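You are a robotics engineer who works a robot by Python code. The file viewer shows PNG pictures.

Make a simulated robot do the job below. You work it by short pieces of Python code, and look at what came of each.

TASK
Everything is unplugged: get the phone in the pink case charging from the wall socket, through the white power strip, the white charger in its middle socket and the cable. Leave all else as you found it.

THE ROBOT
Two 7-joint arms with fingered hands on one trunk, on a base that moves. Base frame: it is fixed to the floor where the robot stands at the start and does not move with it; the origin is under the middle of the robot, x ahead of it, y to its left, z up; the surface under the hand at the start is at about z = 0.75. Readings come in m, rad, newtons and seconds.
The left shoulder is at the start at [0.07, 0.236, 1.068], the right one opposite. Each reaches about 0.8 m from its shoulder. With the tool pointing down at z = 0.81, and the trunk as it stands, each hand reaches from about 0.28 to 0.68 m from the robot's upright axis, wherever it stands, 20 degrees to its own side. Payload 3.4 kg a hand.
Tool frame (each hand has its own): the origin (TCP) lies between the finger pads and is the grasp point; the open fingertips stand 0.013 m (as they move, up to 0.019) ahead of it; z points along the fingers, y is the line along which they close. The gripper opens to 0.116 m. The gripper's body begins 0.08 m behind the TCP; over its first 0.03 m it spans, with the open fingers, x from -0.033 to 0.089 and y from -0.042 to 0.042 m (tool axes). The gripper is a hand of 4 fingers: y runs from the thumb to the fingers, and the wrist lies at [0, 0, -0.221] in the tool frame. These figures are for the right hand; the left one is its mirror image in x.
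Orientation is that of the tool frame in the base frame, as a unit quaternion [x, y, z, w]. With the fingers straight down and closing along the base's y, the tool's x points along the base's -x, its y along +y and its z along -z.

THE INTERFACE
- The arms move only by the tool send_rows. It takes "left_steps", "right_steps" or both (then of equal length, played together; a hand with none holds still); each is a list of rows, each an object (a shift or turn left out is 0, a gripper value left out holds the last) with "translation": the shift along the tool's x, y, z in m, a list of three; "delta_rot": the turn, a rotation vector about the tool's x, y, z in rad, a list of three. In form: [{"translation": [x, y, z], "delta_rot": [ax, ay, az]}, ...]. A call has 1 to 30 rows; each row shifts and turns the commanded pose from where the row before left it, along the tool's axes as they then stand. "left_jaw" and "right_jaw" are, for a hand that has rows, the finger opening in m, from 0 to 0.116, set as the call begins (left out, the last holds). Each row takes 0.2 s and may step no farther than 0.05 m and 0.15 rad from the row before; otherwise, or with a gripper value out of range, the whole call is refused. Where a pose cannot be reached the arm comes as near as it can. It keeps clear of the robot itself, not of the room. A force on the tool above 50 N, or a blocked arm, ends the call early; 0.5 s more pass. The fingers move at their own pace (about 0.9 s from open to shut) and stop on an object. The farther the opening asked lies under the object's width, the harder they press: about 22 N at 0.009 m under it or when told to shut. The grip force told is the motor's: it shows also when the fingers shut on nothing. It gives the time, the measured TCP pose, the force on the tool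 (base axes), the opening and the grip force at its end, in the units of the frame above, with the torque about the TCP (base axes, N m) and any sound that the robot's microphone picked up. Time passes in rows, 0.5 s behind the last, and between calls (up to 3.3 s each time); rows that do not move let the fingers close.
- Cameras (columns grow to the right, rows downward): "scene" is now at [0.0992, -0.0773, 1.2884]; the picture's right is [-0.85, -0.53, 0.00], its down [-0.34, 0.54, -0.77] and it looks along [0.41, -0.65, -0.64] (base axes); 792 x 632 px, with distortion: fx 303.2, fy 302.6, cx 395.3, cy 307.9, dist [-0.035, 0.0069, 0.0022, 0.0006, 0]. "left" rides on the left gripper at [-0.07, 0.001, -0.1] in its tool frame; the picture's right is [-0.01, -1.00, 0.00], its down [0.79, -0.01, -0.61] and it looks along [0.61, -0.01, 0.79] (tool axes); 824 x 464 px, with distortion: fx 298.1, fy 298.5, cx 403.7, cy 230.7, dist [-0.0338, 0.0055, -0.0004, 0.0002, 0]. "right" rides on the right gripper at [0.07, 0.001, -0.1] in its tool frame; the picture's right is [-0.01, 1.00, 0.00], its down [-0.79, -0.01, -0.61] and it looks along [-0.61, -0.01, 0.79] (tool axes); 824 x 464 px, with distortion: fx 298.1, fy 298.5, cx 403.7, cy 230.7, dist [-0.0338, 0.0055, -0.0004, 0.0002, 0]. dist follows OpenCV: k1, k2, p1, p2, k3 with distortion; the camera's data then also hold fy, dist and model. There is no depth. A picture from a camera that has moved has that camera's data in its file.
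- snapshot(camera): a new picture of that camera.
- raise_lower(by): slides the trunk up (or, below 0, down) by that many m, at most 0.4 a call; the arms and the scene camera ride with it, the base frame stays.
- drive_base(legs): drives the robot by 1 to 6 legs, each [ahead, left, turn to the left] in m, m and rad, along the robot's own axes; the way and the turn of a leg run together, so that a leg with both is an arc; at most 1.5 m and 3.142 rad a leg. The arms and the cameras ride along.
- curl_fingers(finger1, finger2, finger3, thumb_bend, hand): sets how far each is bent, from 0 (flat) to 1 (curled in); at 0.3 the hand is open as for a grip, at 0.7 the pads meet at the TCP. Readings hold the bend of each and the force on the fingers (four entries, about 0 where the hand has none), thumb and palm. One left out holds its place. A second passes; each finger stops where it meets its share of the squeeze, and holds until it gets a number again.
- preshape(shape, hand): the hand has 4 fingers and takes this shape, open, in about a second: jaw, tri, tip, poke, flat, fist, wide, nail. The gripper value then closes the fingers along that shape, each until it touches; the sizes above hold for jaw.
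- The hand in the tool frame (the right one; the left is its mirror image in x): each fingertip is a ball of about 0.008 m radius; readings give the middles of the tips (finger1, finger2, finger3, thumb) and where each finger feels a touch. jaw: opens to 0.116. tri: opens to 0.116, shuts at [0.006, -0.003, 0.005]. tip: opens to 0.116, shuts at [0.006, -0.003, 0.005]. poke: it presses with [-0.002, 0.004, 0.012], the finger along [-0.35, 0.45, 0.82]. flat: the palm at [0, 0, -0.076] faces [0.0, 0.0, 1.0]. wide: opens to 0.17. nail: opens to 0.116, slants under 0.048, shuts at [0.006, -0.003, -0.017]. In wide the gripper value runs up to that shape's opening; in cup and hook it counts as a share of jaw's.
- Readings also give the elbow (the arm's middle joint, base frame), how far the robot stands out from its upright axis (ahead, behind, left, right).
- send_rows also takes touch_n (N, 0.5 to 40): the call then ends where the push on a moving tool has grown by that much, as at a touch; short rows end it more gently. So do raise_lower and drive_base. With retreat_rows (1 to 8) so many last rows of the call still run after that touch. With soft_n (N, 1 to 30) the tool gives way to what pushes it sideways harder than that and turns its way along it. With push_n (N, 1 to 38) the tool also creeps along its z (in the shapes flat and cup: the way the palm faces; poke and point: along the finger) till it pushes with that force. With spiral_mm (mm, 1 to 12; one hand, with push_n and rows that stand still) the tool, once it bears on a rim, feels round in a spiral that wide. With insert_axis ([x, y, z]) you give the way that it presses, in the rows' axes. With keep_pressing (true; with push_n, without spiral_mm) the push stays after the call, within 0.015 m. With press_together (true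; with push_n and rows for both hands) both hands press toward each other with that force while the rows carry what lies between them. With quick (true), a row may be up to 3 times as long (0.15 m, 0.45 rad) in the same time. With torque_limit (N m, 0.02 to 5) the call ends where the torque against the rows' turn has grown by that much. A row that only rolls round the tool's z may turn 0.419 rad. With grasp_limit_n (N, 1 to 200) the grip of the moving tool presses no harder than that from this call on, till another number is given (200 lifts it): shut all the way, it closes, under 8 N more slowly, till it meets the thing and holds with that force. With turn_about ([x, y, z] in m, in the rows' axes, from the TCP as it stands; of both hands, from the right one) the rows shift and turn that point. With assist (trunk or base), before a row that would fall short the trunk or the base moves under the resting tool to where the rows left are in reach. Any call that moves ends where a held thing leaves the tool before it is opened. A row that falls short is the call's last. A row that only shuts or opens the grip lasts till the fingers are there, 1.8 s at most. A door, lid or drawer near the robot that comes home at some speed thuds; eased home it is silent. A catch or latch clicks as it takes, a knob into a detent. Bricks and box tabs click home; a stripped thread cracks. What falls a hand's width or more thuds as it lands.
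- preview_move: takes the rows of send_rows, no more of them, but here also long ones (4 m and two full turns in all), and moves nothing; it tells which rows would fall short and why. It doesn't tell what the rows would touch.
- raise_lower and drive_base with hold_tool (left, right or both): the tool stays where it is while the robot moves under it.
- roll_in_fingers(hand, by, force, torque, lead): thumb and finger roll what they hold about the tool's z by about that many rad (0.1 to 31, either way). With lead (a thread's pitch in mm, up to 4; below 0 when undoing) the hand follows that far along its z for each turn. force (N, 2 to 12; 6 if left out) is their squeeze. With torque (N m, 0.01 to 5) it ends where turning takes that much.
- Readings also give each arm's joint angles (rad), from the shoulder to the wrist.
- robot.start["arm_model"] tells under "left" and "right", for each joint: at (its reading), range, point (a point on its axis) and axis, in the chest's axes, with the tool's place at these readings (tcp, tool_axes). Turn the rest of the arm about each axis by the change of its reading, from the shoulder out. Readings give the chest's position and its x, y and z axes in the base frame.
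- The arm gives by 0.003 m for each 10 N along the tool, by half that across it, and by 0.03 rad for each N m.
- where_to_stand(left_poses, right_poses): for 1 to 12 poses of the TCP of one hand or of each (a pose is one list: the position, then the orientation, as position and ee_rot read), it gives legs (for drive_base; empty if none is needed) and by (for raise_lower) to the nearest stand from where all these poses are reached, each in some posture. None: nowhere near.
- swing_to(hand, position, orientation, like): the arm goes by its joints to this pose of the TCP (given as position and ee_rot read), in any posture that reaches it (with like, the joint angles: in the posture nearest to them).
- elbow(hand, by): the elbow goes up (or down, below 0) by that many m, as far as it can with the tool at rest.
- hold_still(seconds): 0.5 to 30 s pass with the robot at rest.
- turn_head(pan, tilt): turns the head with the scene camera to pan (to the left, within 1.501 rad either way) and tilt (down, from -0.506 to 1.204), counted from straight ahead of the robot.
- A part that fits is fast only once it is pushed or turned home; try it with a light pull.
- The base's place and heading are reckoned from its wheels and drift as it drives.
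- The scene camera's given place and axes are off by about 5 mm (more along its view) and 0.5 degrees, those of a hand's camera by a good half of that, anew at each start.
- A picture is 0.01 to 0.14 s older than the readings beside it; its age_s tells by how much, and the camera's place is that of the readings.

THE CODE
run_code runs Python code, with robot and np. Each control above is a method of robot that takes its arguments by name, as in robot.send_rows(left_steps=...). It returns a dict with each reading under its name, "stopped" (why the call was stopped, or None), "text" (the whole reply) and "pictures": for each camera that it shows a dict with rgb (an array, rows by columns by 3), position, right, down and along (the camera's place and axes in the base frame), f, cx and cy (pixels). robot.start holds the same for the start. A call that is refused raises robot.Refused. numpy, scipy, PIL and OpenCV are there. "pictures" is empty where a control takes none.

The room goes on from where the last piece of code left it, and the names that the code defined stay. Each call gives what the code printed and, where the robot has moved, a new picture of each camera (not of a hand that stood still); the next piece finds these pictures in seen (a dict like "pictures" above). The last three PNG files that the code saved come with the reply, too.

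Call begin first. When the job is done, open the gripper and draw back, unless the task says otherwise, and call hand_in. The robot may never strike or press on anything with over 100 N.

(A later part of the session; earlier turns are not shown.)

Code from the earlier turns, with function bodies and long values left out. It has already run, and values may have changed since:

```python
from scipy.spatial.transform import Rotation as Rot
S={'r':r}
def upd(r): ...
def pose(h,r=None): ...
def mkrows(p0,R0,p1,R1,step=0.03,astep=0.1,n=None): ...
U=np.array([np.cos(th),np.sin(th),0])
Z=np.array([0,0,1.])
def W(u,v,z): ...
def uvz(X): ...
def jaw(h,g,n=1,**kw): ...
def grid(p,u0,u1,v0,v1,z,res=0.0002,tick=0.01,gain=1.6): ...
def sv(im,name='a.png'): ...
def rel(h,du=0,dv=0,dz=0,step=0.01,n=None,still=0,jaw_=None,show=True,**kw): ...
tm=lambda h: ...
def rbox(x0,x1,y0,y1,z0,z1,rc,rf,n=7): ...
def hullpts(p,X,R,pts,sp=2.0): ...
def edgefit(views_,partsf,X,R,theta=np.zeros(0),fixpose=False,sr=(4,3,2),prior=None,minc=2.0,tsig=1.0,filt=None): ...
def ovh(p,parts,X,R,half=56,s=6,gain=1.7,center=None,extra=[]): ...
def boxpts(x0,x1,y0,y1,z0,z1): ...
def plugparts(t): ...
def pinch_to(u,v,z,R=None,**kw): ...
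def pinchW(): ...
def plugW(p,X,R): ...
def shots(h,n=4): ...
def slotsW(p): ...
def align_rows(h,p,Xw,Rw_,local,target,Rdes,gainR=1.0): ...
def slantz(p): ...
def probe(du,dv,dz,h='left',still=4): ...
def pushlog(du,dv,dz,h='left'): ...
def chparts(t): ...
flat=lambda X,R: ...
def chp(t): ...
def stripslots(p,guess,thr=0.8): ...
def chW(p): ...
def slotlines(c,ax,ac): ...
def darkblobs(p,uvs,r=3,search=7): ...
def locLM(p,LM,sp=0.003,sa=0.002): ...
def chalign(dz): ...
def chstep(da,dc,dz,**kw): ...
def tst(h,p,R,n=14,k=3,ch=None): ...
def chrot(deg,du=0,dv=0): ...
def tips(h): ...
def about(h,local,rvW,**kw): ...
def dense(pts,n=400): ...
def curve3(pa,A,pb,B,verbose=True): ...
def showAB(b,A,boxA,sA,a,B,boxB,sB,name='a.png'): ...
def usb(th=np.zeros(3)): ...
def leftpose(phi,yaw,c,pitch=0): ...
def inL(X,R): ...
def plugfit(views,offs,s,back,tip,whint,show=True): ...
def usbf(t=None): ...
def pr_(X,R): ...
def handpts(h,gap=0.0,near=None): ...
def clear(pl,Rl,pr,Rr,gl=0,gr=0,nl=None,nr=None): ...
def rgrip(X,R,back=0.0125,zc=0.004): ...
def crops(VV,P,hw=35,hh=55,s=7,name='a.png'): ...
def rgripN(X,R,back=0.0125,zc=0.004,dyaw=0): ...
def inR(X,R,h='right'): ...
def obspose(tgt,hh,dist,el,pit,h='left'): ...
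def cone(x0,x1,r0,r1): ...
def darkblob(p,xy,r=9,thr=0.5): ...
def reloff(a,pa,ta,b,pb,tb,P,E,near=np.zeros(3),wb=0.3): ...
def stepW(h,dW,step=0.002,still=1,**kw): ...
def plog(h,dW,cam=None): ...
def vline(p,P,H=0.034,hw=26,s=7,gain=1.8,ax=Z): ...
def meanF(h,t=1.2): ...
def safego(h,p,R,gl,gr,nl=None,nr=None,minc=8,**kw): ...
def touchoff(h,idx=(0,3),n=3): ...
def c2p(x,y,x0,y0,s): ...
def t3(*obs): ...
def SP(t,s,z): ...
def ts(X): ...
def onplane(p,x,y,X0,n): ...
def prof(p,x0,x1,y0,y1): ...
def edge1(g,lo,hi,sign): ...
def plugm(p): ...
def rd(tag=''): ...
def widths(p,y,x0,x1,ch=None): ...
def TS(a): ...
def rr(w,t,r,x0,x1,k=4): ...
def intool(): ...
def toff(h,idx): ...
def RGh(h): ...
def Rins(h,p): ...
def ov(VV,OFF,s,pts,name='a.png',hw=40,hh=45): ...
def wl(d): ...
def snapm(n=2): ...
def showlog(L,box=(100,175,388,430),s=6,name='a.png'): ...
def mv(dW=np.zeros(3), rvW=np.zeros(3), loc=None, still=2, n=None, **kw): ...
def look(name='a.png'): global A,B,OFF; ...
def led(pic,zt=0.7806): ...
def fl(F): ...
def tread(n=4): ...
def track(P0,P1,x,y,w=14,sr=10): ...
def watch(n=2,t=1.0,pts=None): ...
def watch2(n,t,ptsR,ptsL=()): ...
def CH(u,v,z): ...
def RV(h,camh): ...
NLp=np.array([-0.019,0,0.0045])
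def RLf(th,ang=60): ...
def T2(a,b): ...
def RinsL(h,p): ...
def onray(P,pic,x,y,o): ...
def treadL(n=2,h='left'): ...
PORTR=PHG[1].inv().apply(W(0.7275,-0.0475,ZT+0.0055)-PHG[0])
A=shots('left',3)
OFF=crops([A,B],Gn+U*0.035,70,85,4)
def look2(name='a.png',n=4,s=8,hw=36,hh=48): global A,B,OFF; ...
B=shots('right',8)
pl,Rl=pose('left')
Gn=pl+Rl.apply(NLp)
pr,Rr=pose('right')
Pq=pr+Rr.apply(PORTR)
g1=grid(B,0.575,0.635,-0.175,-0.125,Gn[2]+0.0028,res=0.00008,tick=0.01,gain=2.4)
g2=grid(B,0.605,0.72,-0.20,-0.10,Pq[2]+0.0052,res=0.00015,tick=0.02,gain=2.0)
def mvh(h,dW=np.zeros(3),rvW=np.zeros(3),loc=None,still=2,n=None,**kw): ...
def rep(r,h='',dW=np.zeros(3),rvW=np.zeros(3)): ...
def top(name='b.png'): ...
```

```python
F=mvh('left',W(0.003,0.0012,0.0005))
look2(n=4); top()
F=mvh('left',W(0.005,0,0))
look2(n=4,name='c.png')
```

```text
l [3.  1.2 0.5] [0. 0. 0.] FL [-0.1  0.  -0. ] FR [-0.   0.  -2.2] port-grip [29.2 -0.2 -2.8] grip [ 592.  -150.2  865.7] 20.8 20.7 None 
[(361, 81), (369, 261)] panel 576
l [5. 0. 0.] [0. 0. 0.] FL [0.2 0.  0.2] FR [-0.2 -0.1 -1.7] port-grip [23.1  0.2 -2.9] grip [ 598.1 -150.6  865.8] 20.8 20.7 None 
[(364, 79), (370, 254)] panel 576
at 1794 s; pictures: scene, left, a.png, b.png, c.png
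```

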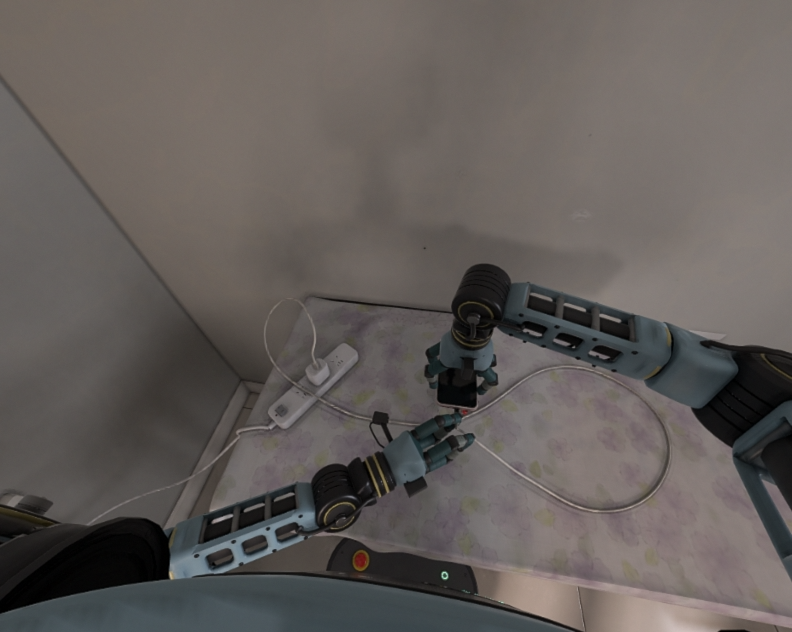

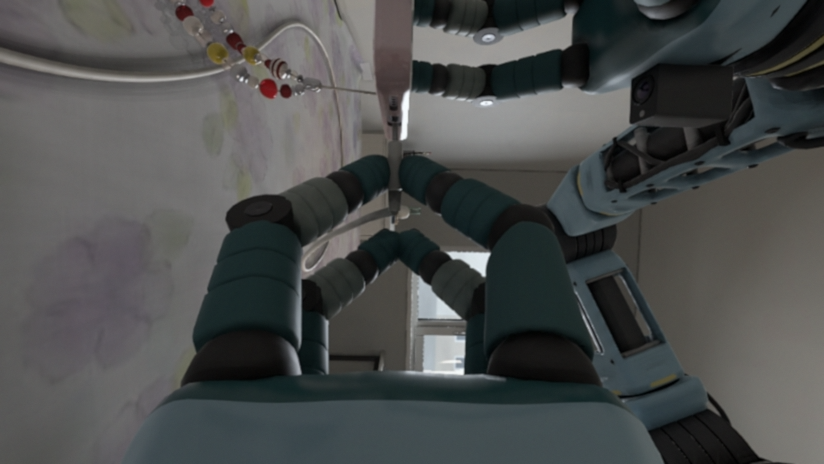

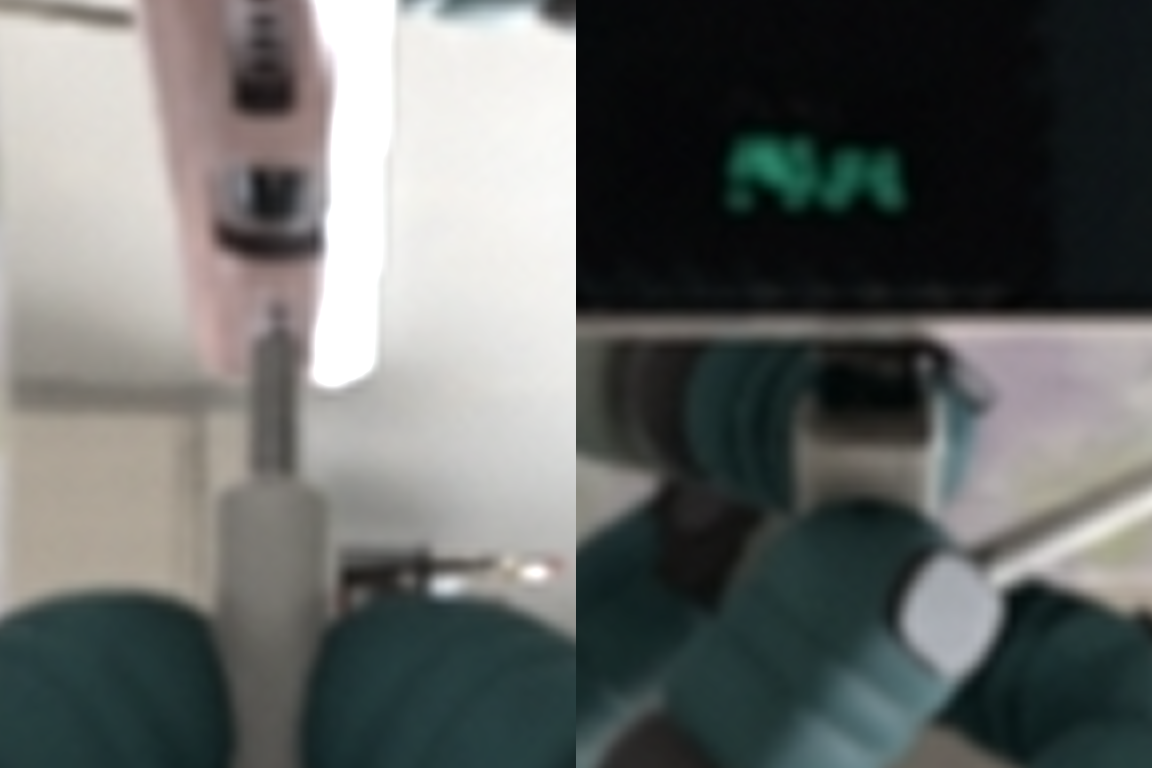

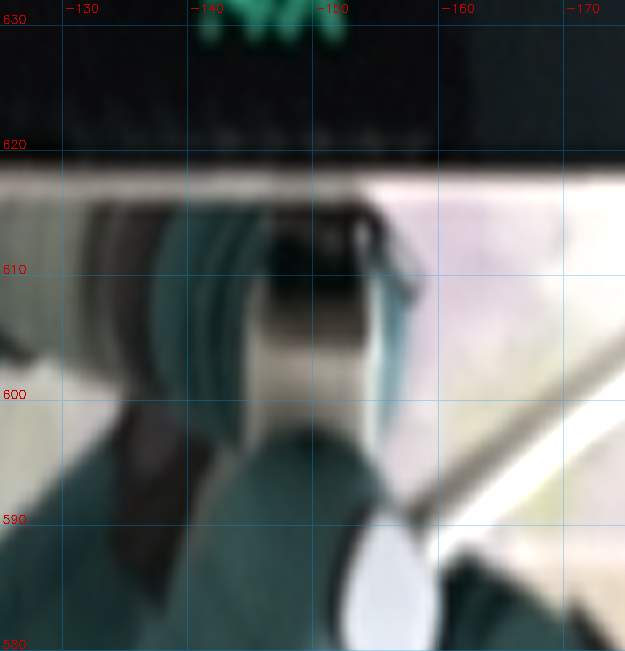

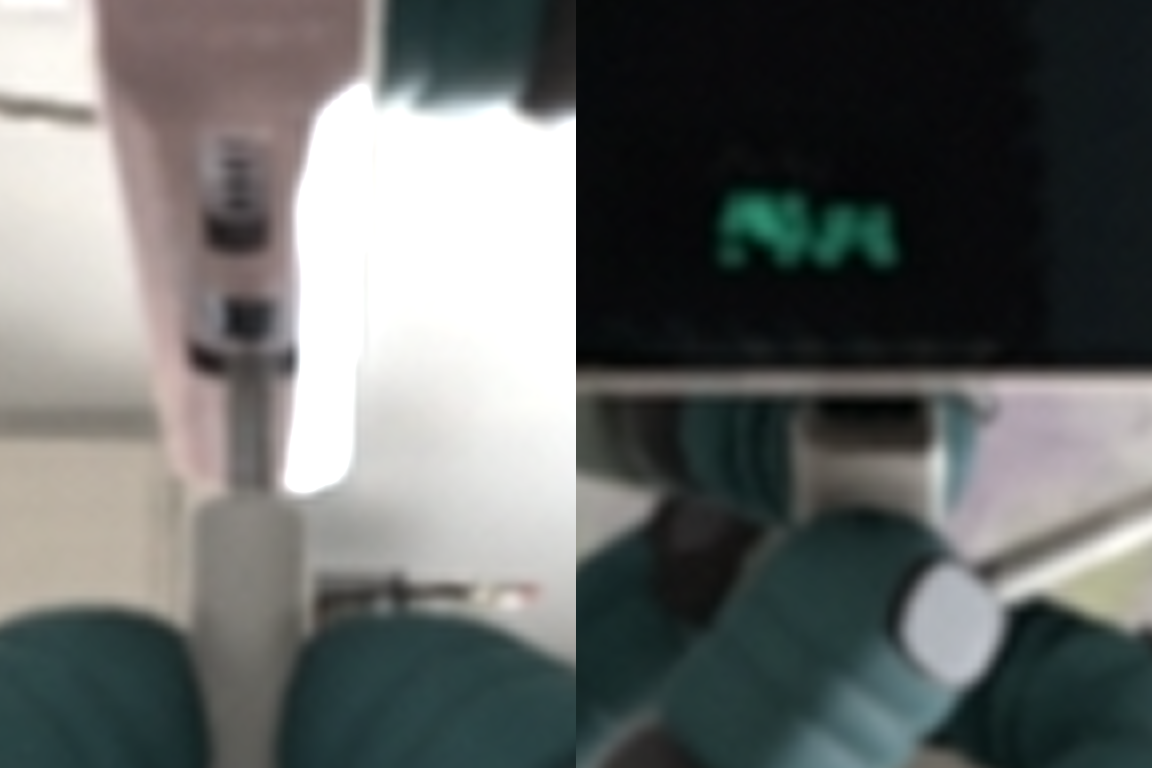

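```python
LOG=[]
F=mvh('left',W(0.002,0,0)); LOG.append(shots('left',2))
for i in range(5):
    F=mvh('left',W(0.0015,0,0)); LOG.append(shots('left',2))
    if F[0]<-3.5: break
showlog(LOG,box=(95,170,378,414),s=6,name='b.png'); look2()
```

```text
l [2. 0. 0.] [0. 0. 0.] FL [-0.9 -0.4 -0. ] FR [ 0.7 -0.2 -2. ] port-grip [23.1 -0.3 -2.4] grip [ 598.4 -150.1  865.5] 21.1 20.6 None 
l [1.5 0.  0. ] [0. 0. 0.] FL [-2.3 -0.3 -0.1] FR [ 2.5  0.2 -1.7] port-grip [22.2  0.7 -2.9] grip [ 599.5 -151.1  866. ] 21.1 20.8 None 
l [1.5 0.  0. ] [0. 0. 0.] FL [-4.2 -0.3  0.2] FR [ 4.1 -0.2 -1.6] port-grip [20.2  1.9 -2.8] grip [ 601.  -151.   865.5] 21.6 20.8 None 
[(361, 82), (368, 251)] panel 576
at 1798 s; pictures: scene, left, b.png, a.png
```

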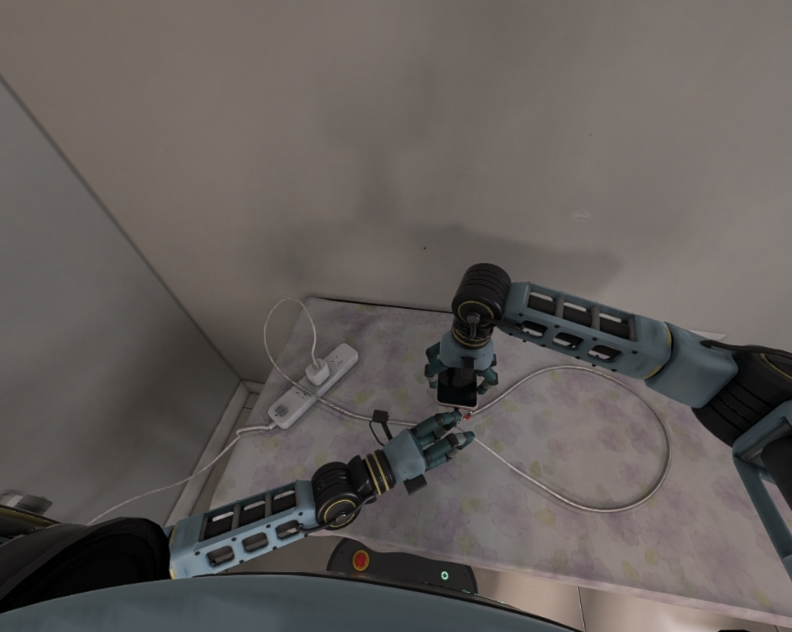

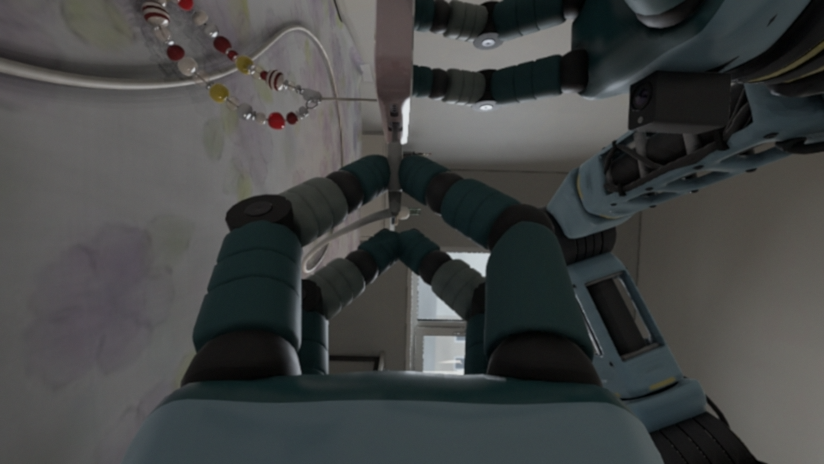

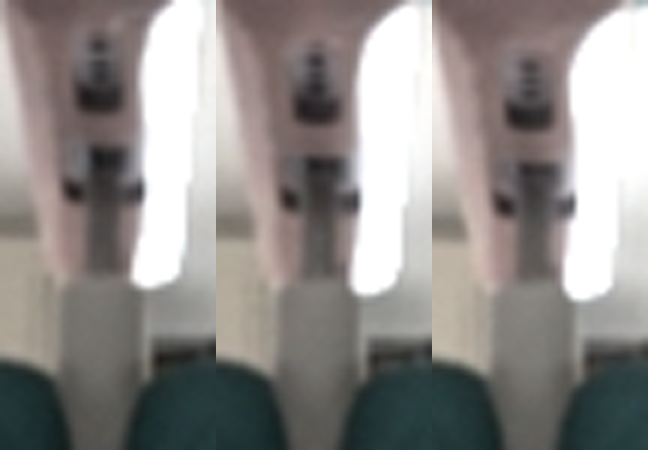

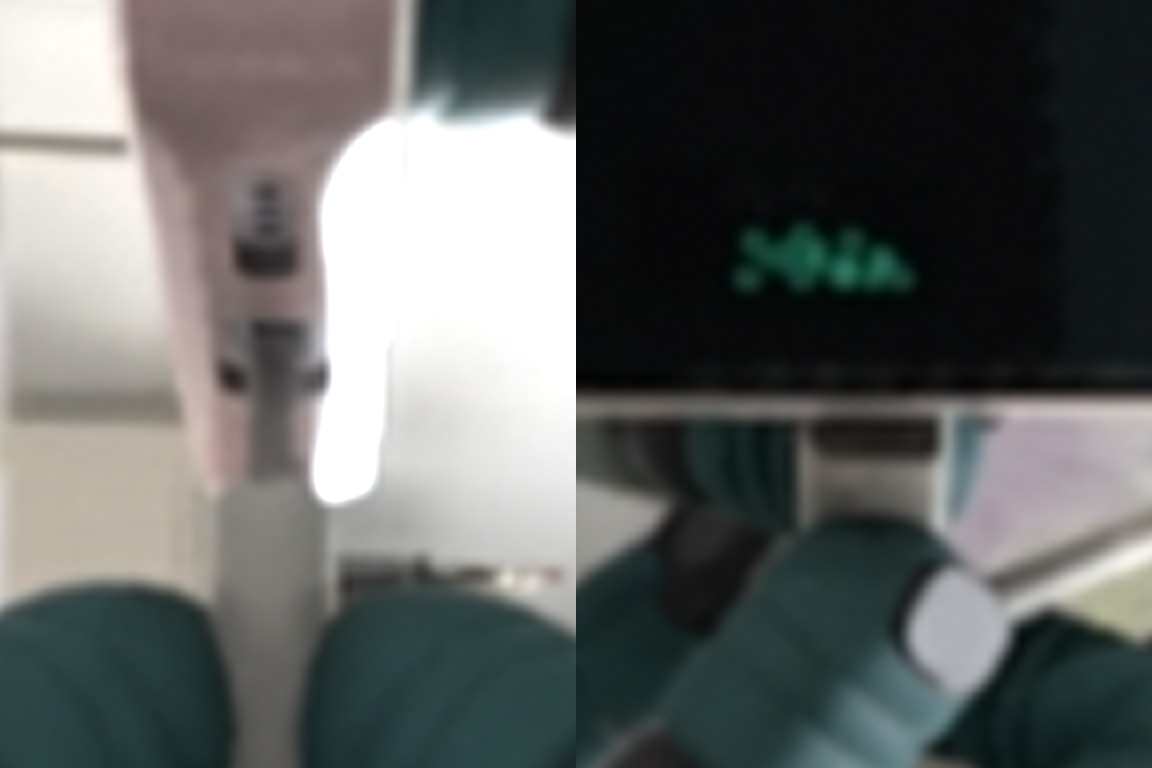

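```python
LOG=[]
F=mvh('left',W(0,-0.0009,0)); LOG.append(shots('left',2))
F=mvh('left',W(0,0,0.001)); LOG.append(shots('left',2))
F=mvh('left',W(0,0,-0.0015)); LOG.append(shots('left',2))
F=mvh('left',W(0.0025,-0.0003,0.0005)); LOG.append(shots('left',2))
if F[0]>-7.5: F=mvh('left',W(0.0025,-0.0003,0)); LOG.append(shots('left',2))
showlog(LOG,box=(95,170,378,414),s=6,name='b.png'); look2()
```

```text
l [ 0.  -0.9  0. ] [0. 0. 0.] FL [-3.9  0.6 -0.2] FR [ 3.7 -0.1 -1.8] port-grip [20.1  2.  -2.6] grip [ 601.  -151.4  865.1] 21.7 21.2 None 
l [0. 0. 1.] [0. 0. 0.] FL [-4.2  0.2  0.1] FR [ 4.6 -0.1 -1.1] port-grip [20.7  2.  -4.3] grip [ 600.6 -151.2  867.2] 22.0 20.8 None 
l [ 0.   0.  -1.5] [0. 0. 0.] FL [-4.   0.2 -0. ] FR [ 4.1 -0.2 -2.1] port-grip [18.5  3.1 -1.6] grip [ 602.6 -152.3  864.1] 21.4 21.4 None 
l [ 2.5 -0.3  0.5] [0. 0. 0.] FL [-6.1  0.3  0.1] FR [ 6.5 -0.6 -2.3] port-grip [19.   0.8 -3.3] grip [ 602.8 -150.2  866.1] 22.0 21.6 None 
l [ 2.5 -0.3  0. ] [0. 0. 0.] FL [-9.6  0.7 -0.3] FR [ 9.4 -0.6 -1.2] port-grip [18.4  1.5 -2.2] grip [ 604.4 -151.3  865.3] 22.5 22.2 None 
[(363, 78), (369, 249)] panel 576
at 1804 s; pictures: scene, left, b.png, a.png
```

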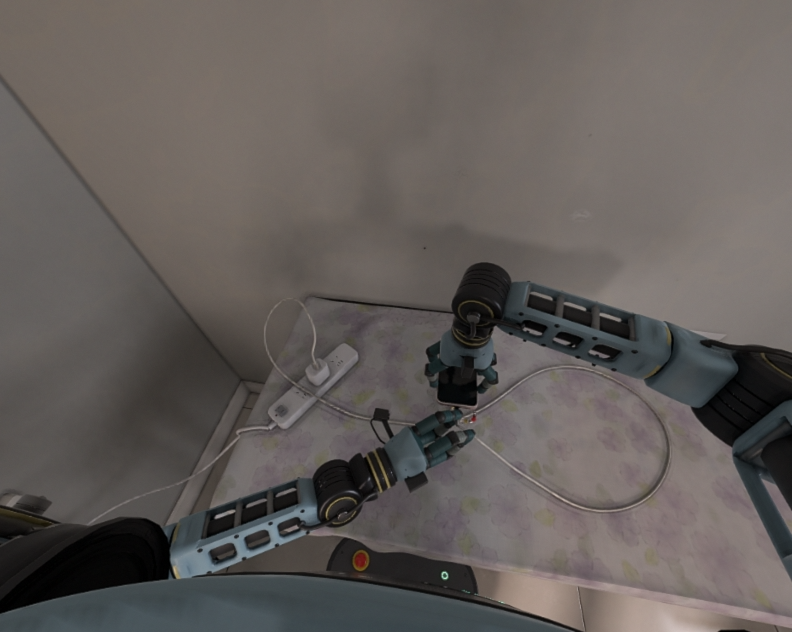

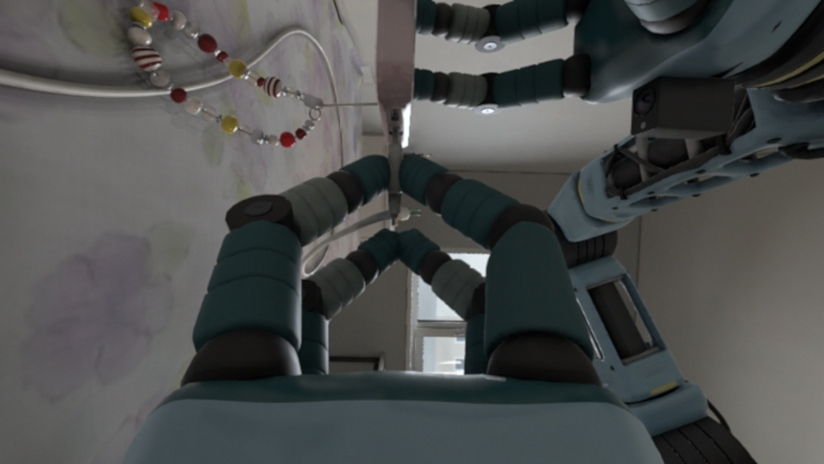

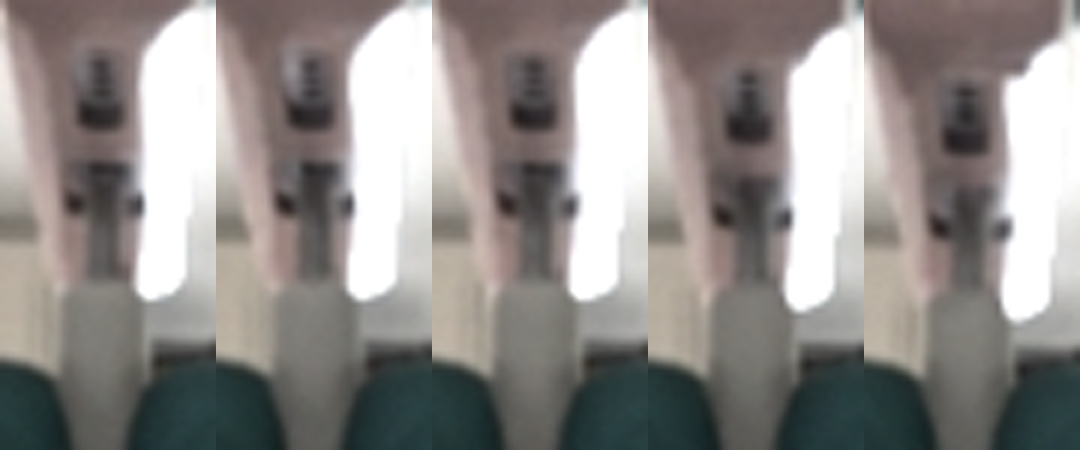

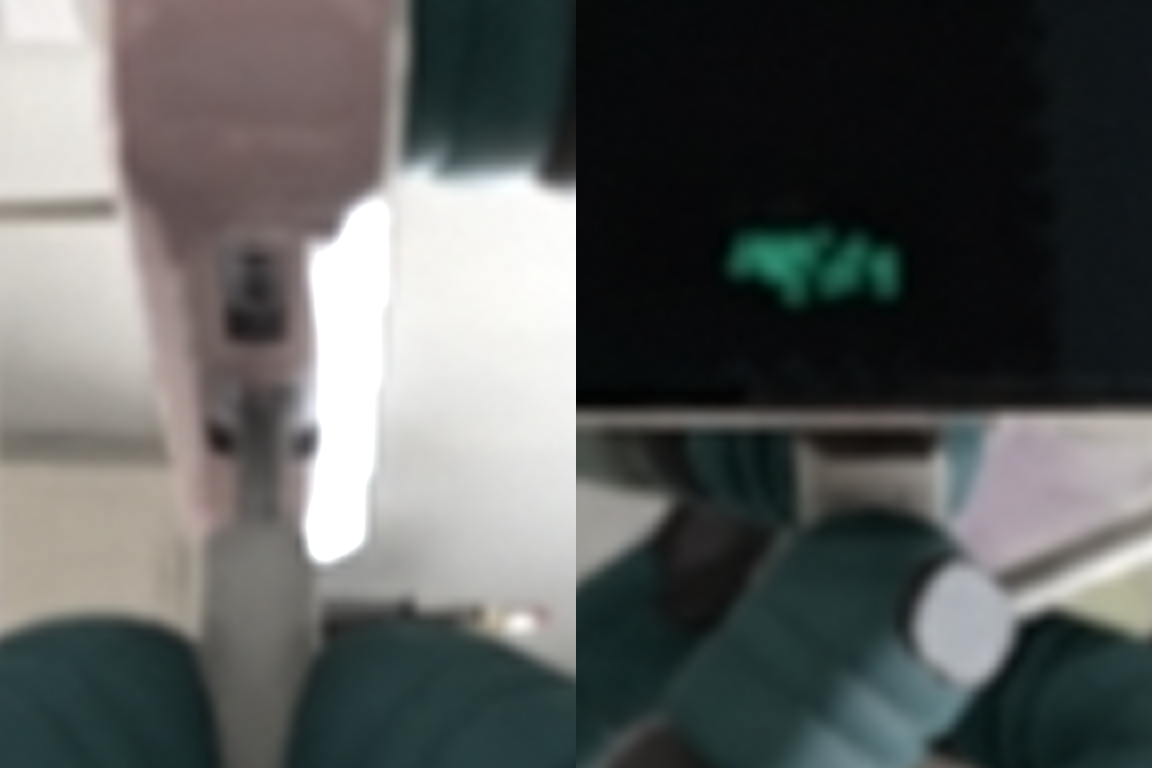

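```python
LOG=[]
for i in range(4):
    F=mvh('left',W(0.0016,-0.0001,0),still=1); LOG.append(shots('left',2))
    if F[0]<-15 or S['r'].get('heard'): break
showlog(LOG,box=(95,170,378,414),s=6,name='b.png'); look2()
```

```text
l [ 1.6 -0.1  0. ] [0. 0. 0.] FL [-11.9   0.9  -0.4] FR [11.5 -0.8 -1.8] port-grip [17.   2.2 -2.6] grip [ 606.1 -152.3  866.4] 22.8 22.5 None 
l [ 1.6 -0.1  0. ] [0. 0. 0.] FL [-11.5   1.4  -0.5] FR [12.4 -1.1 -2.4] port-grip [17.6  0.8 -2.7] grip [ 605.9 -150.9  866.5] 23.0 22.7 None 
l [ 1.6 -0.1  0. ] [0. 0. 0.] FL [-13.2   0.6  -0.2] FR [14.  -1.5 -1.7] port-grip [16.1  1.1 -2.1] grip [ 608.  -151.5  865.7] 23.3 23.5 None 
l [ 1.6 -0.1  0. ] [0. 0. 0.] FL [-14.9   1.5   0.2] FR [15.6 -0.8 -2.7] port-grip [15.6  1.6 -2.2] grip [ 609.  -151.8  865.8] 23.4 23.9 None 
[(366, 79), (370, 245)] panel 576
at 1809 s; pictures: scene, left, b.png, a.png
```

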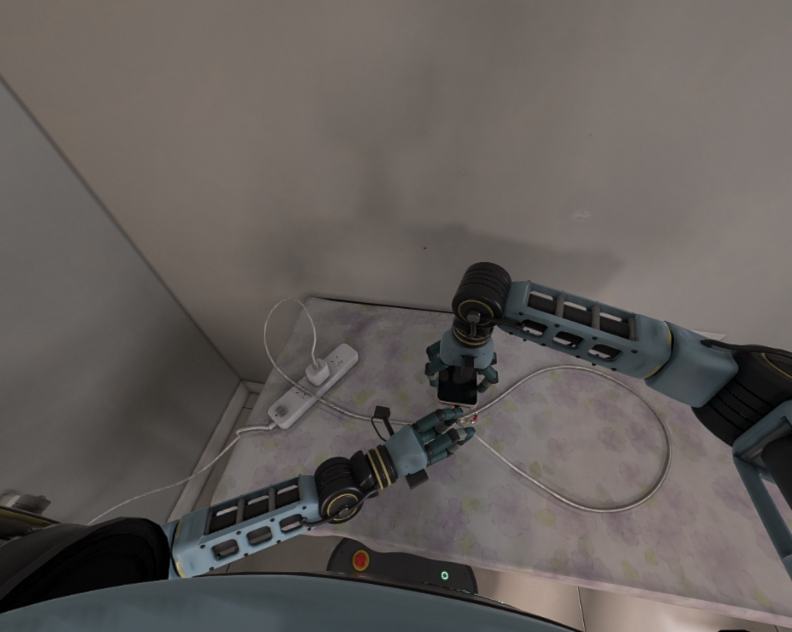

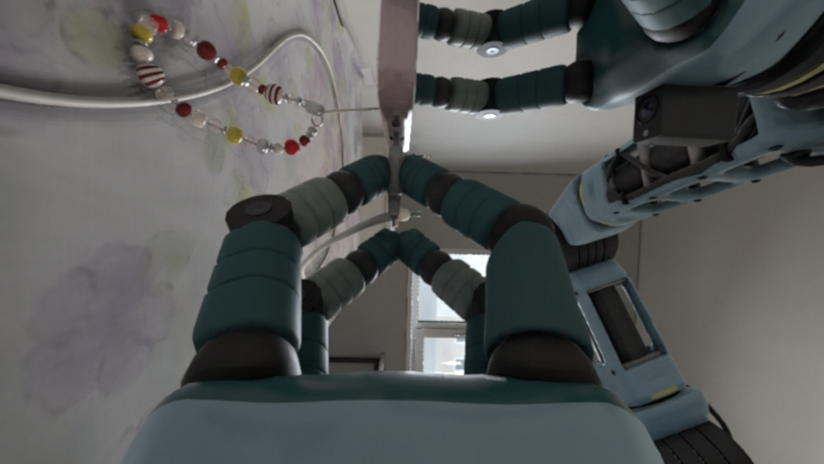

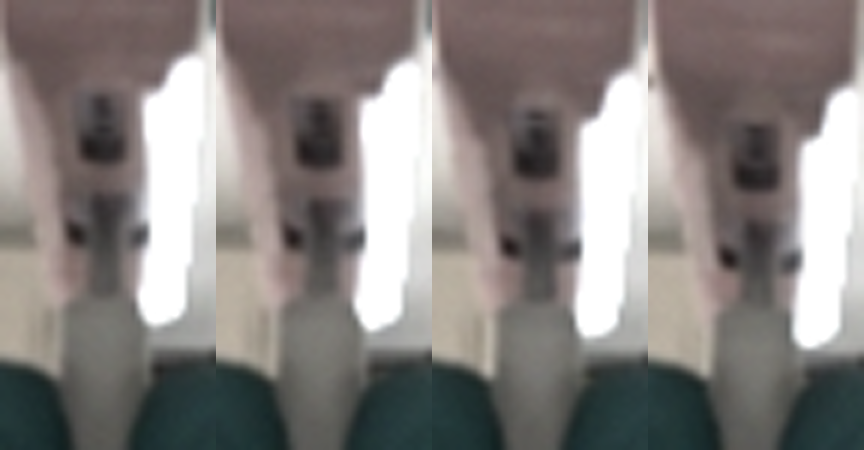

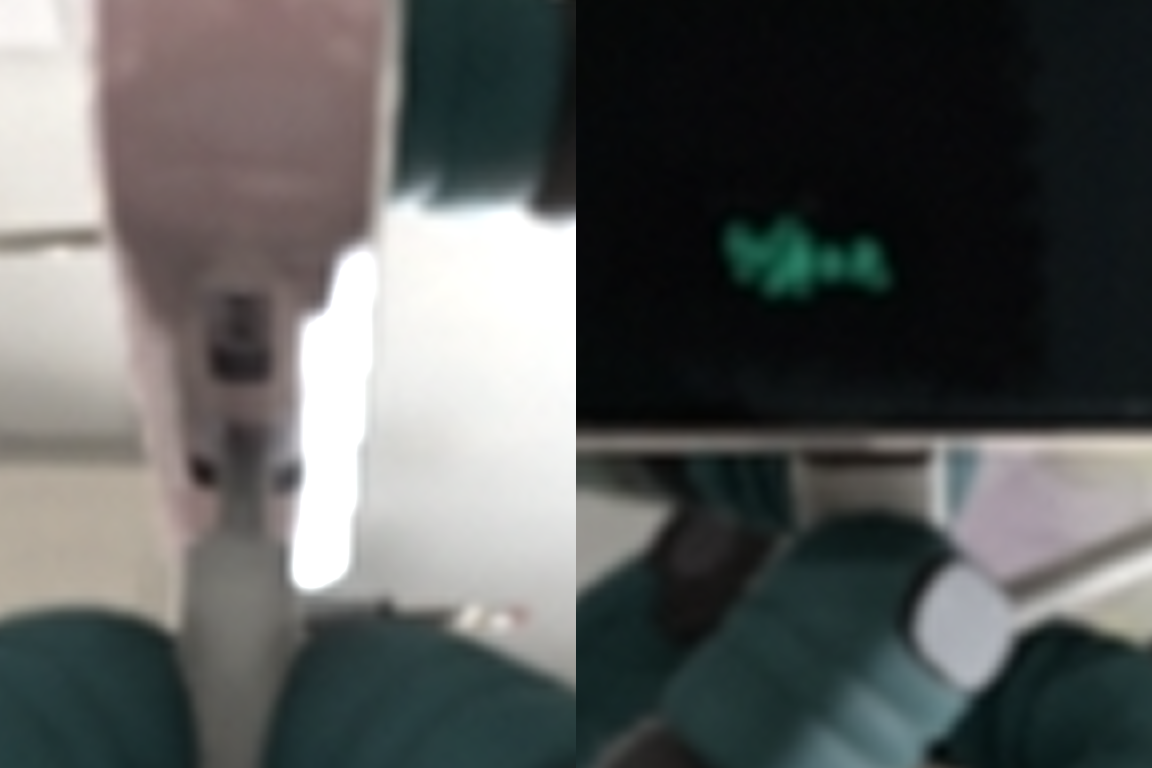

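```python
LOG=[]
F=mvh('left',W(0.0016,0,0),still=0); LOG.append(shots('left',2))
F=mvh('left',W(-0.008,0.0003,0),n=3,still=1); LOG.append(shots('left',2))
for i in range(4):
    if F[0]>-1.8: break
    F=mvh('left',W(min(-0.001,(F[0]+1.2)/1.5*0.001),0.0002,0),n=2,still=2)
LOG.append(shots('left',2))
showlog(LOG,box=(95,170,378,414),s=6,name='b.png'); look2()
```

```text
l [ 1.6 -0.   0. ] [0. 0. 0.] FL [-17.3   2.1   0.3] FR [17.4 -1.1 -2.7] port-grip [15.2  3.7  0.6] grip [ 609.6 -152.9  864.3] 24.0 24.5 None 
l [-8.   0.3  0. ] [0. 0. 0.] FL [-6.8  0.1  0. ] FR [ 7.2 -0.5 -2.1] port-grip [16.8  3.2 -3. ] grip [ 605.9 -151.8  866.3] 23.4 23.0 None 
l [-3.7  0.2  0. ] [0. 0. 0.] FL [-1.6  0.3  0. ] FR [ 1.5 -0.6 -2.1] port-grip [16.   1.9 -3.7] grip [ 604.3 -151.3  866.2] 22.7 22.5 None 
[(363, 73), (369, 247)] panel 576
at 1813 s; pictures: scene, right, left, b.png, a.png
```

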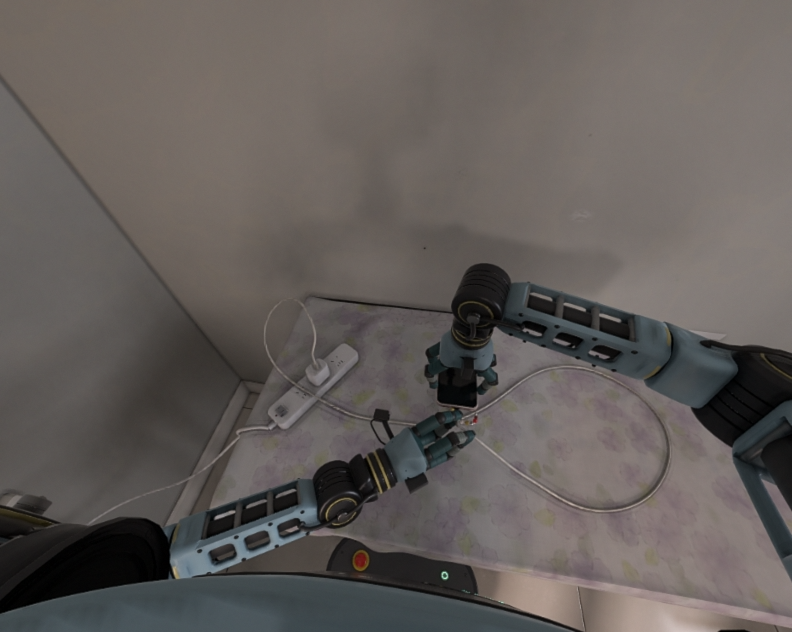

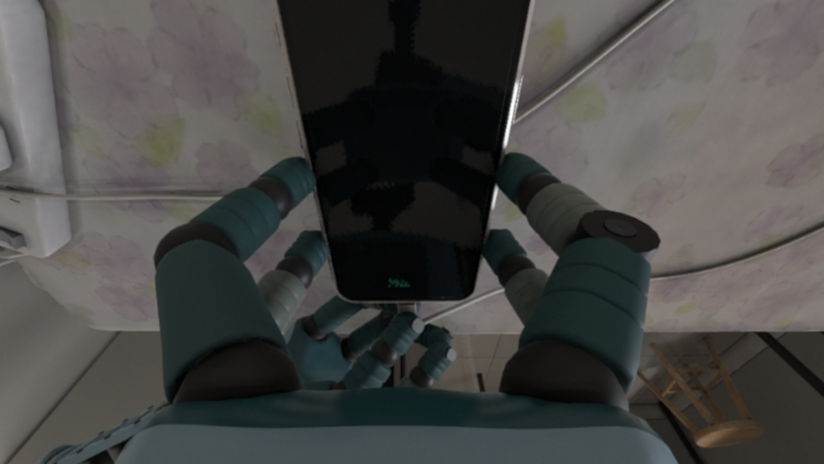

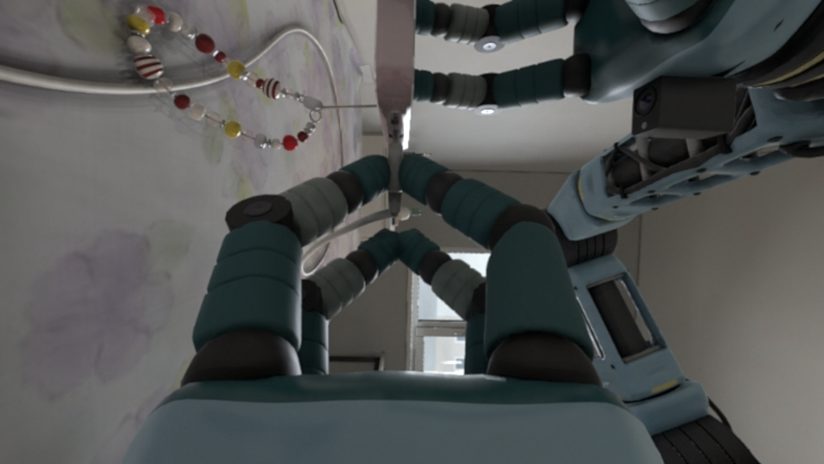

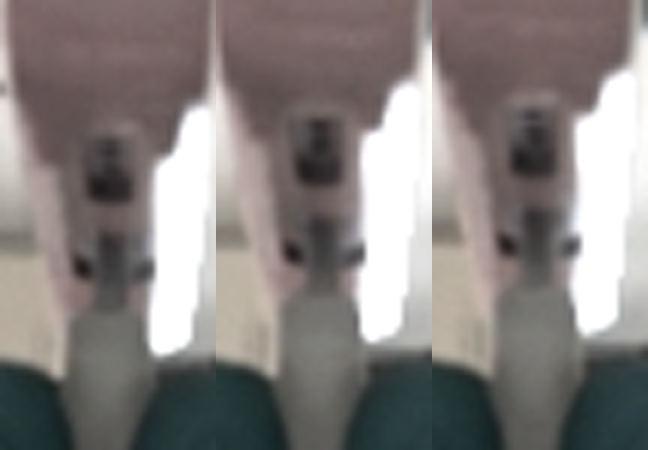

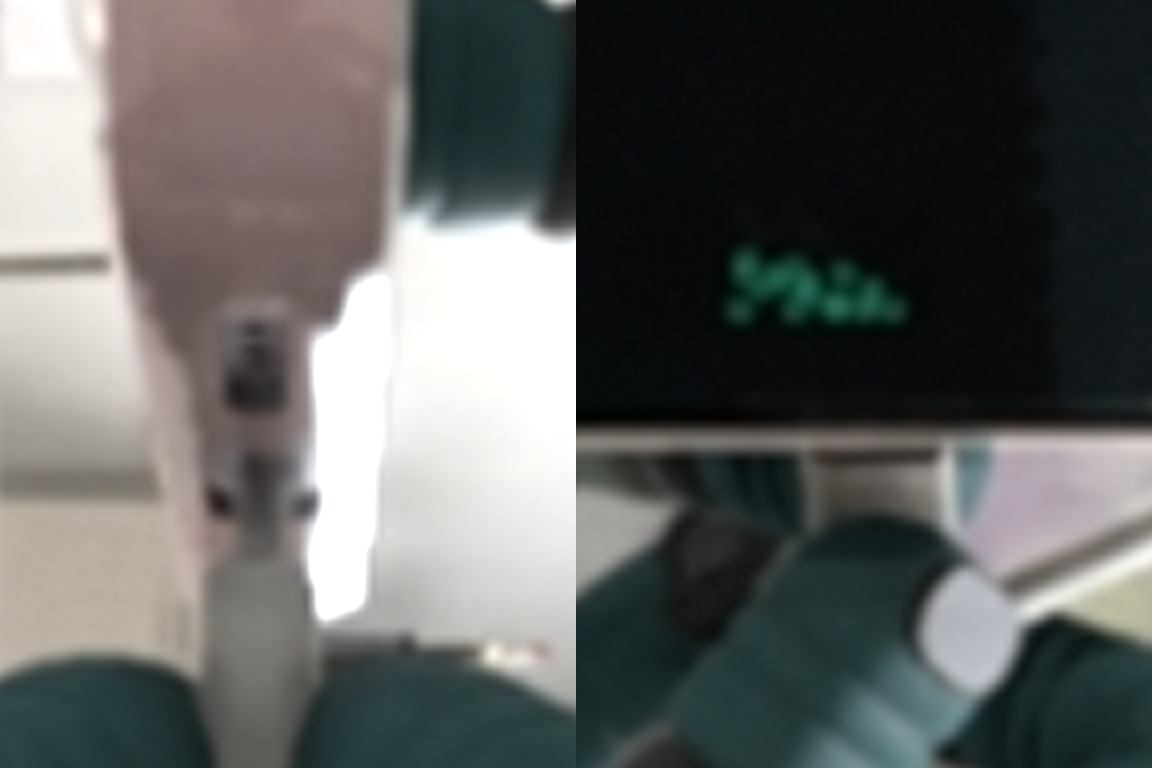

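```python
r=jaw('left',0.011,2)
F=mvh('left',W(-0.0108,0,0),n=3,still=0)
look2(name='b.png')
r=jaw('left',0.0,6,grasp_limit_n=2.5); treadL(3)
look2()
```

```text
l [-10.8   0.    0. ] [0. 0. 0.] FL [ 0.1  0.8 -1.1] FR [-0.4 -0.8 -0.9] port-grip [27.5  3.6 -4.2] grip [ 592.6 -152.9  866.7] 0.1 0.0 None 
[(363, 79), (372, 261)] panel 576
(along,wide,thin) touch-tip [[0.5, -1.5, -6.6], [0.8, -0.8, 6.1]] touch-NL [[0.0, -1.5, 4.8], [0.5, -1.2, -1.1]] [1.7, 0.0, 0.0, 0.0, 2.1, 0.0] [ 0.2 -0.2 -0.2]
[(362, 79), (372, 260)] panel 576
at 1819 s; pictures: scene, left, b.png, a.png
```

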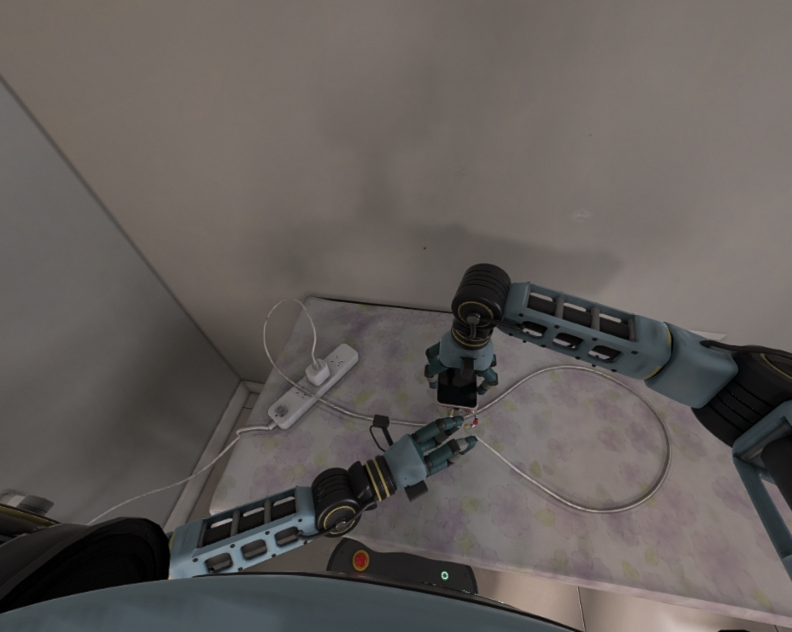

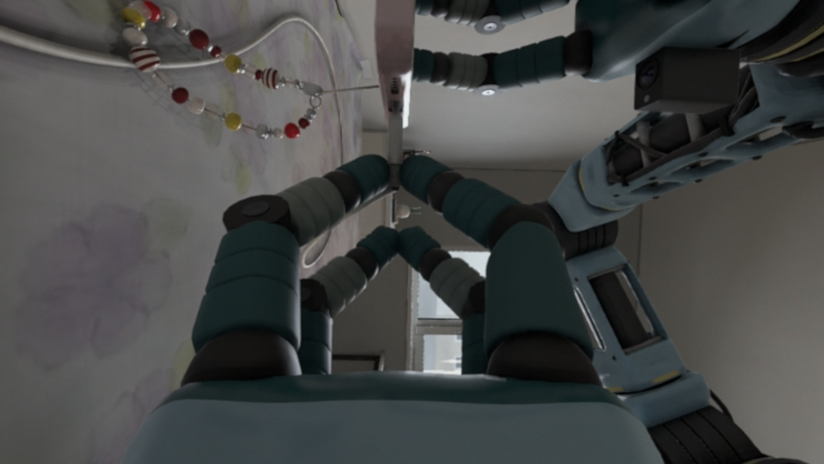

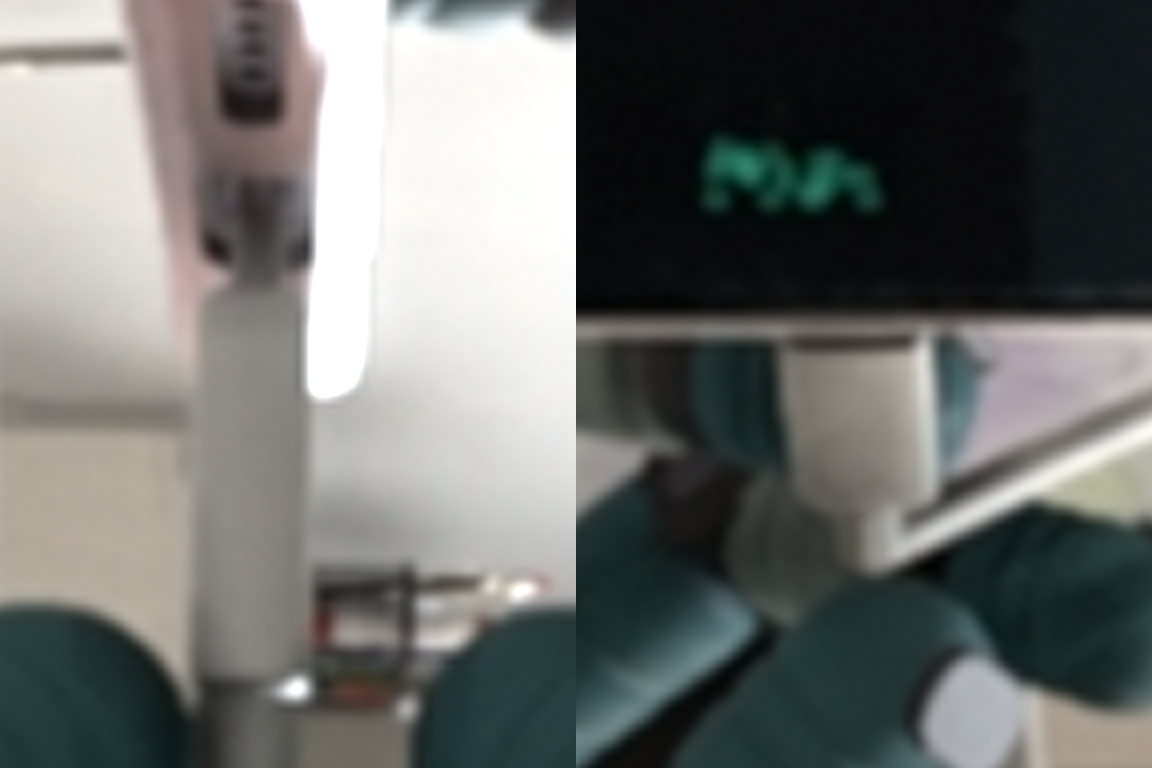

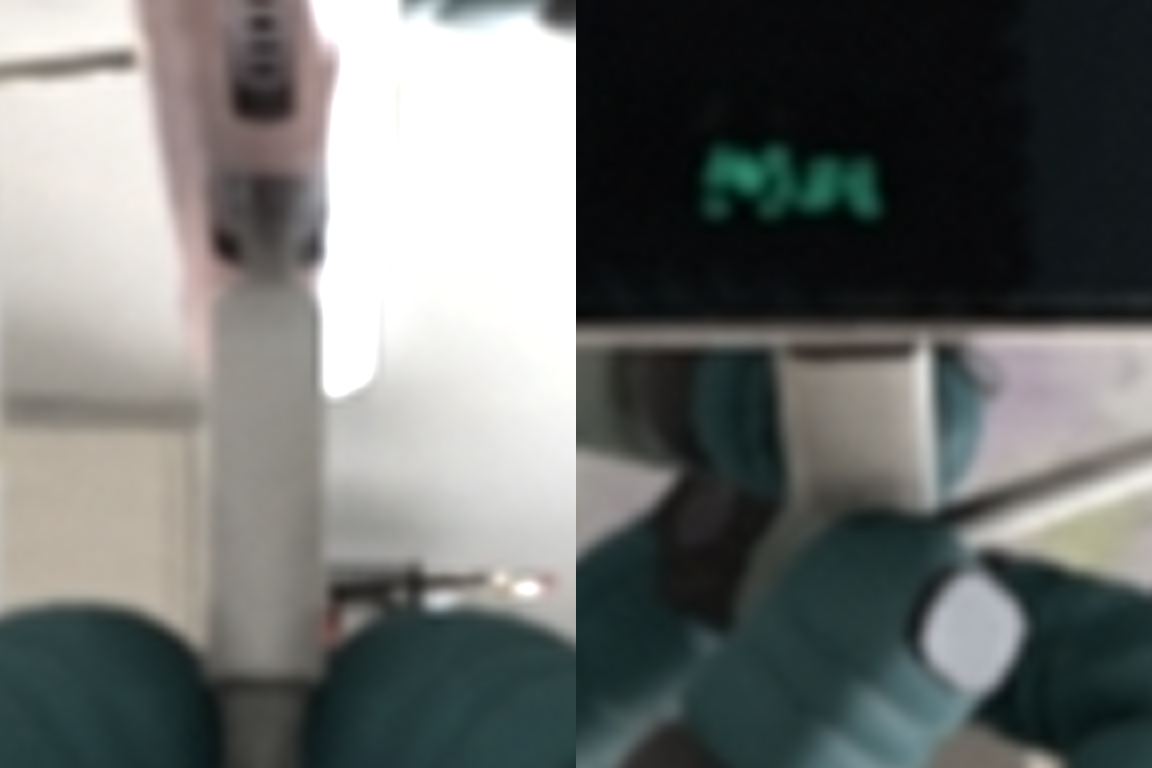

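```python
r=jaw('left',0.011,2)
F=mvh('left',W(0,0.0015,-0.0008),n=1,still=0)
r=jaw('left',0.0,6,grasp_limit_n=2.5); treadL(4)
look2()
```

```text
l [-0.   1.5 -0.8] [0. 0. 0.] FL [-0.1 -0.   0.6] FR [ 0.   1.1 -1.7] port-grip [28.3  1.9 -2.4] grip [ 591.9 -151.1  864.8] 0.0 0.0 None 
(along,wide,thin) touch-tip [[-0.2, 0.3, -5.7], [0.1, -0.4, 5.8]] touch-NL [[0.3, 0.5, 3.7], [0.3, -0.1, -1.0]] [2.9, 0.1, 0.0, 0.0, 3.3, 0.0] [ 0.5  0.3 -0.1]
[(361, 82), (369, 259)] panel 576
at 1823 s; pictures: scene, a.png
```

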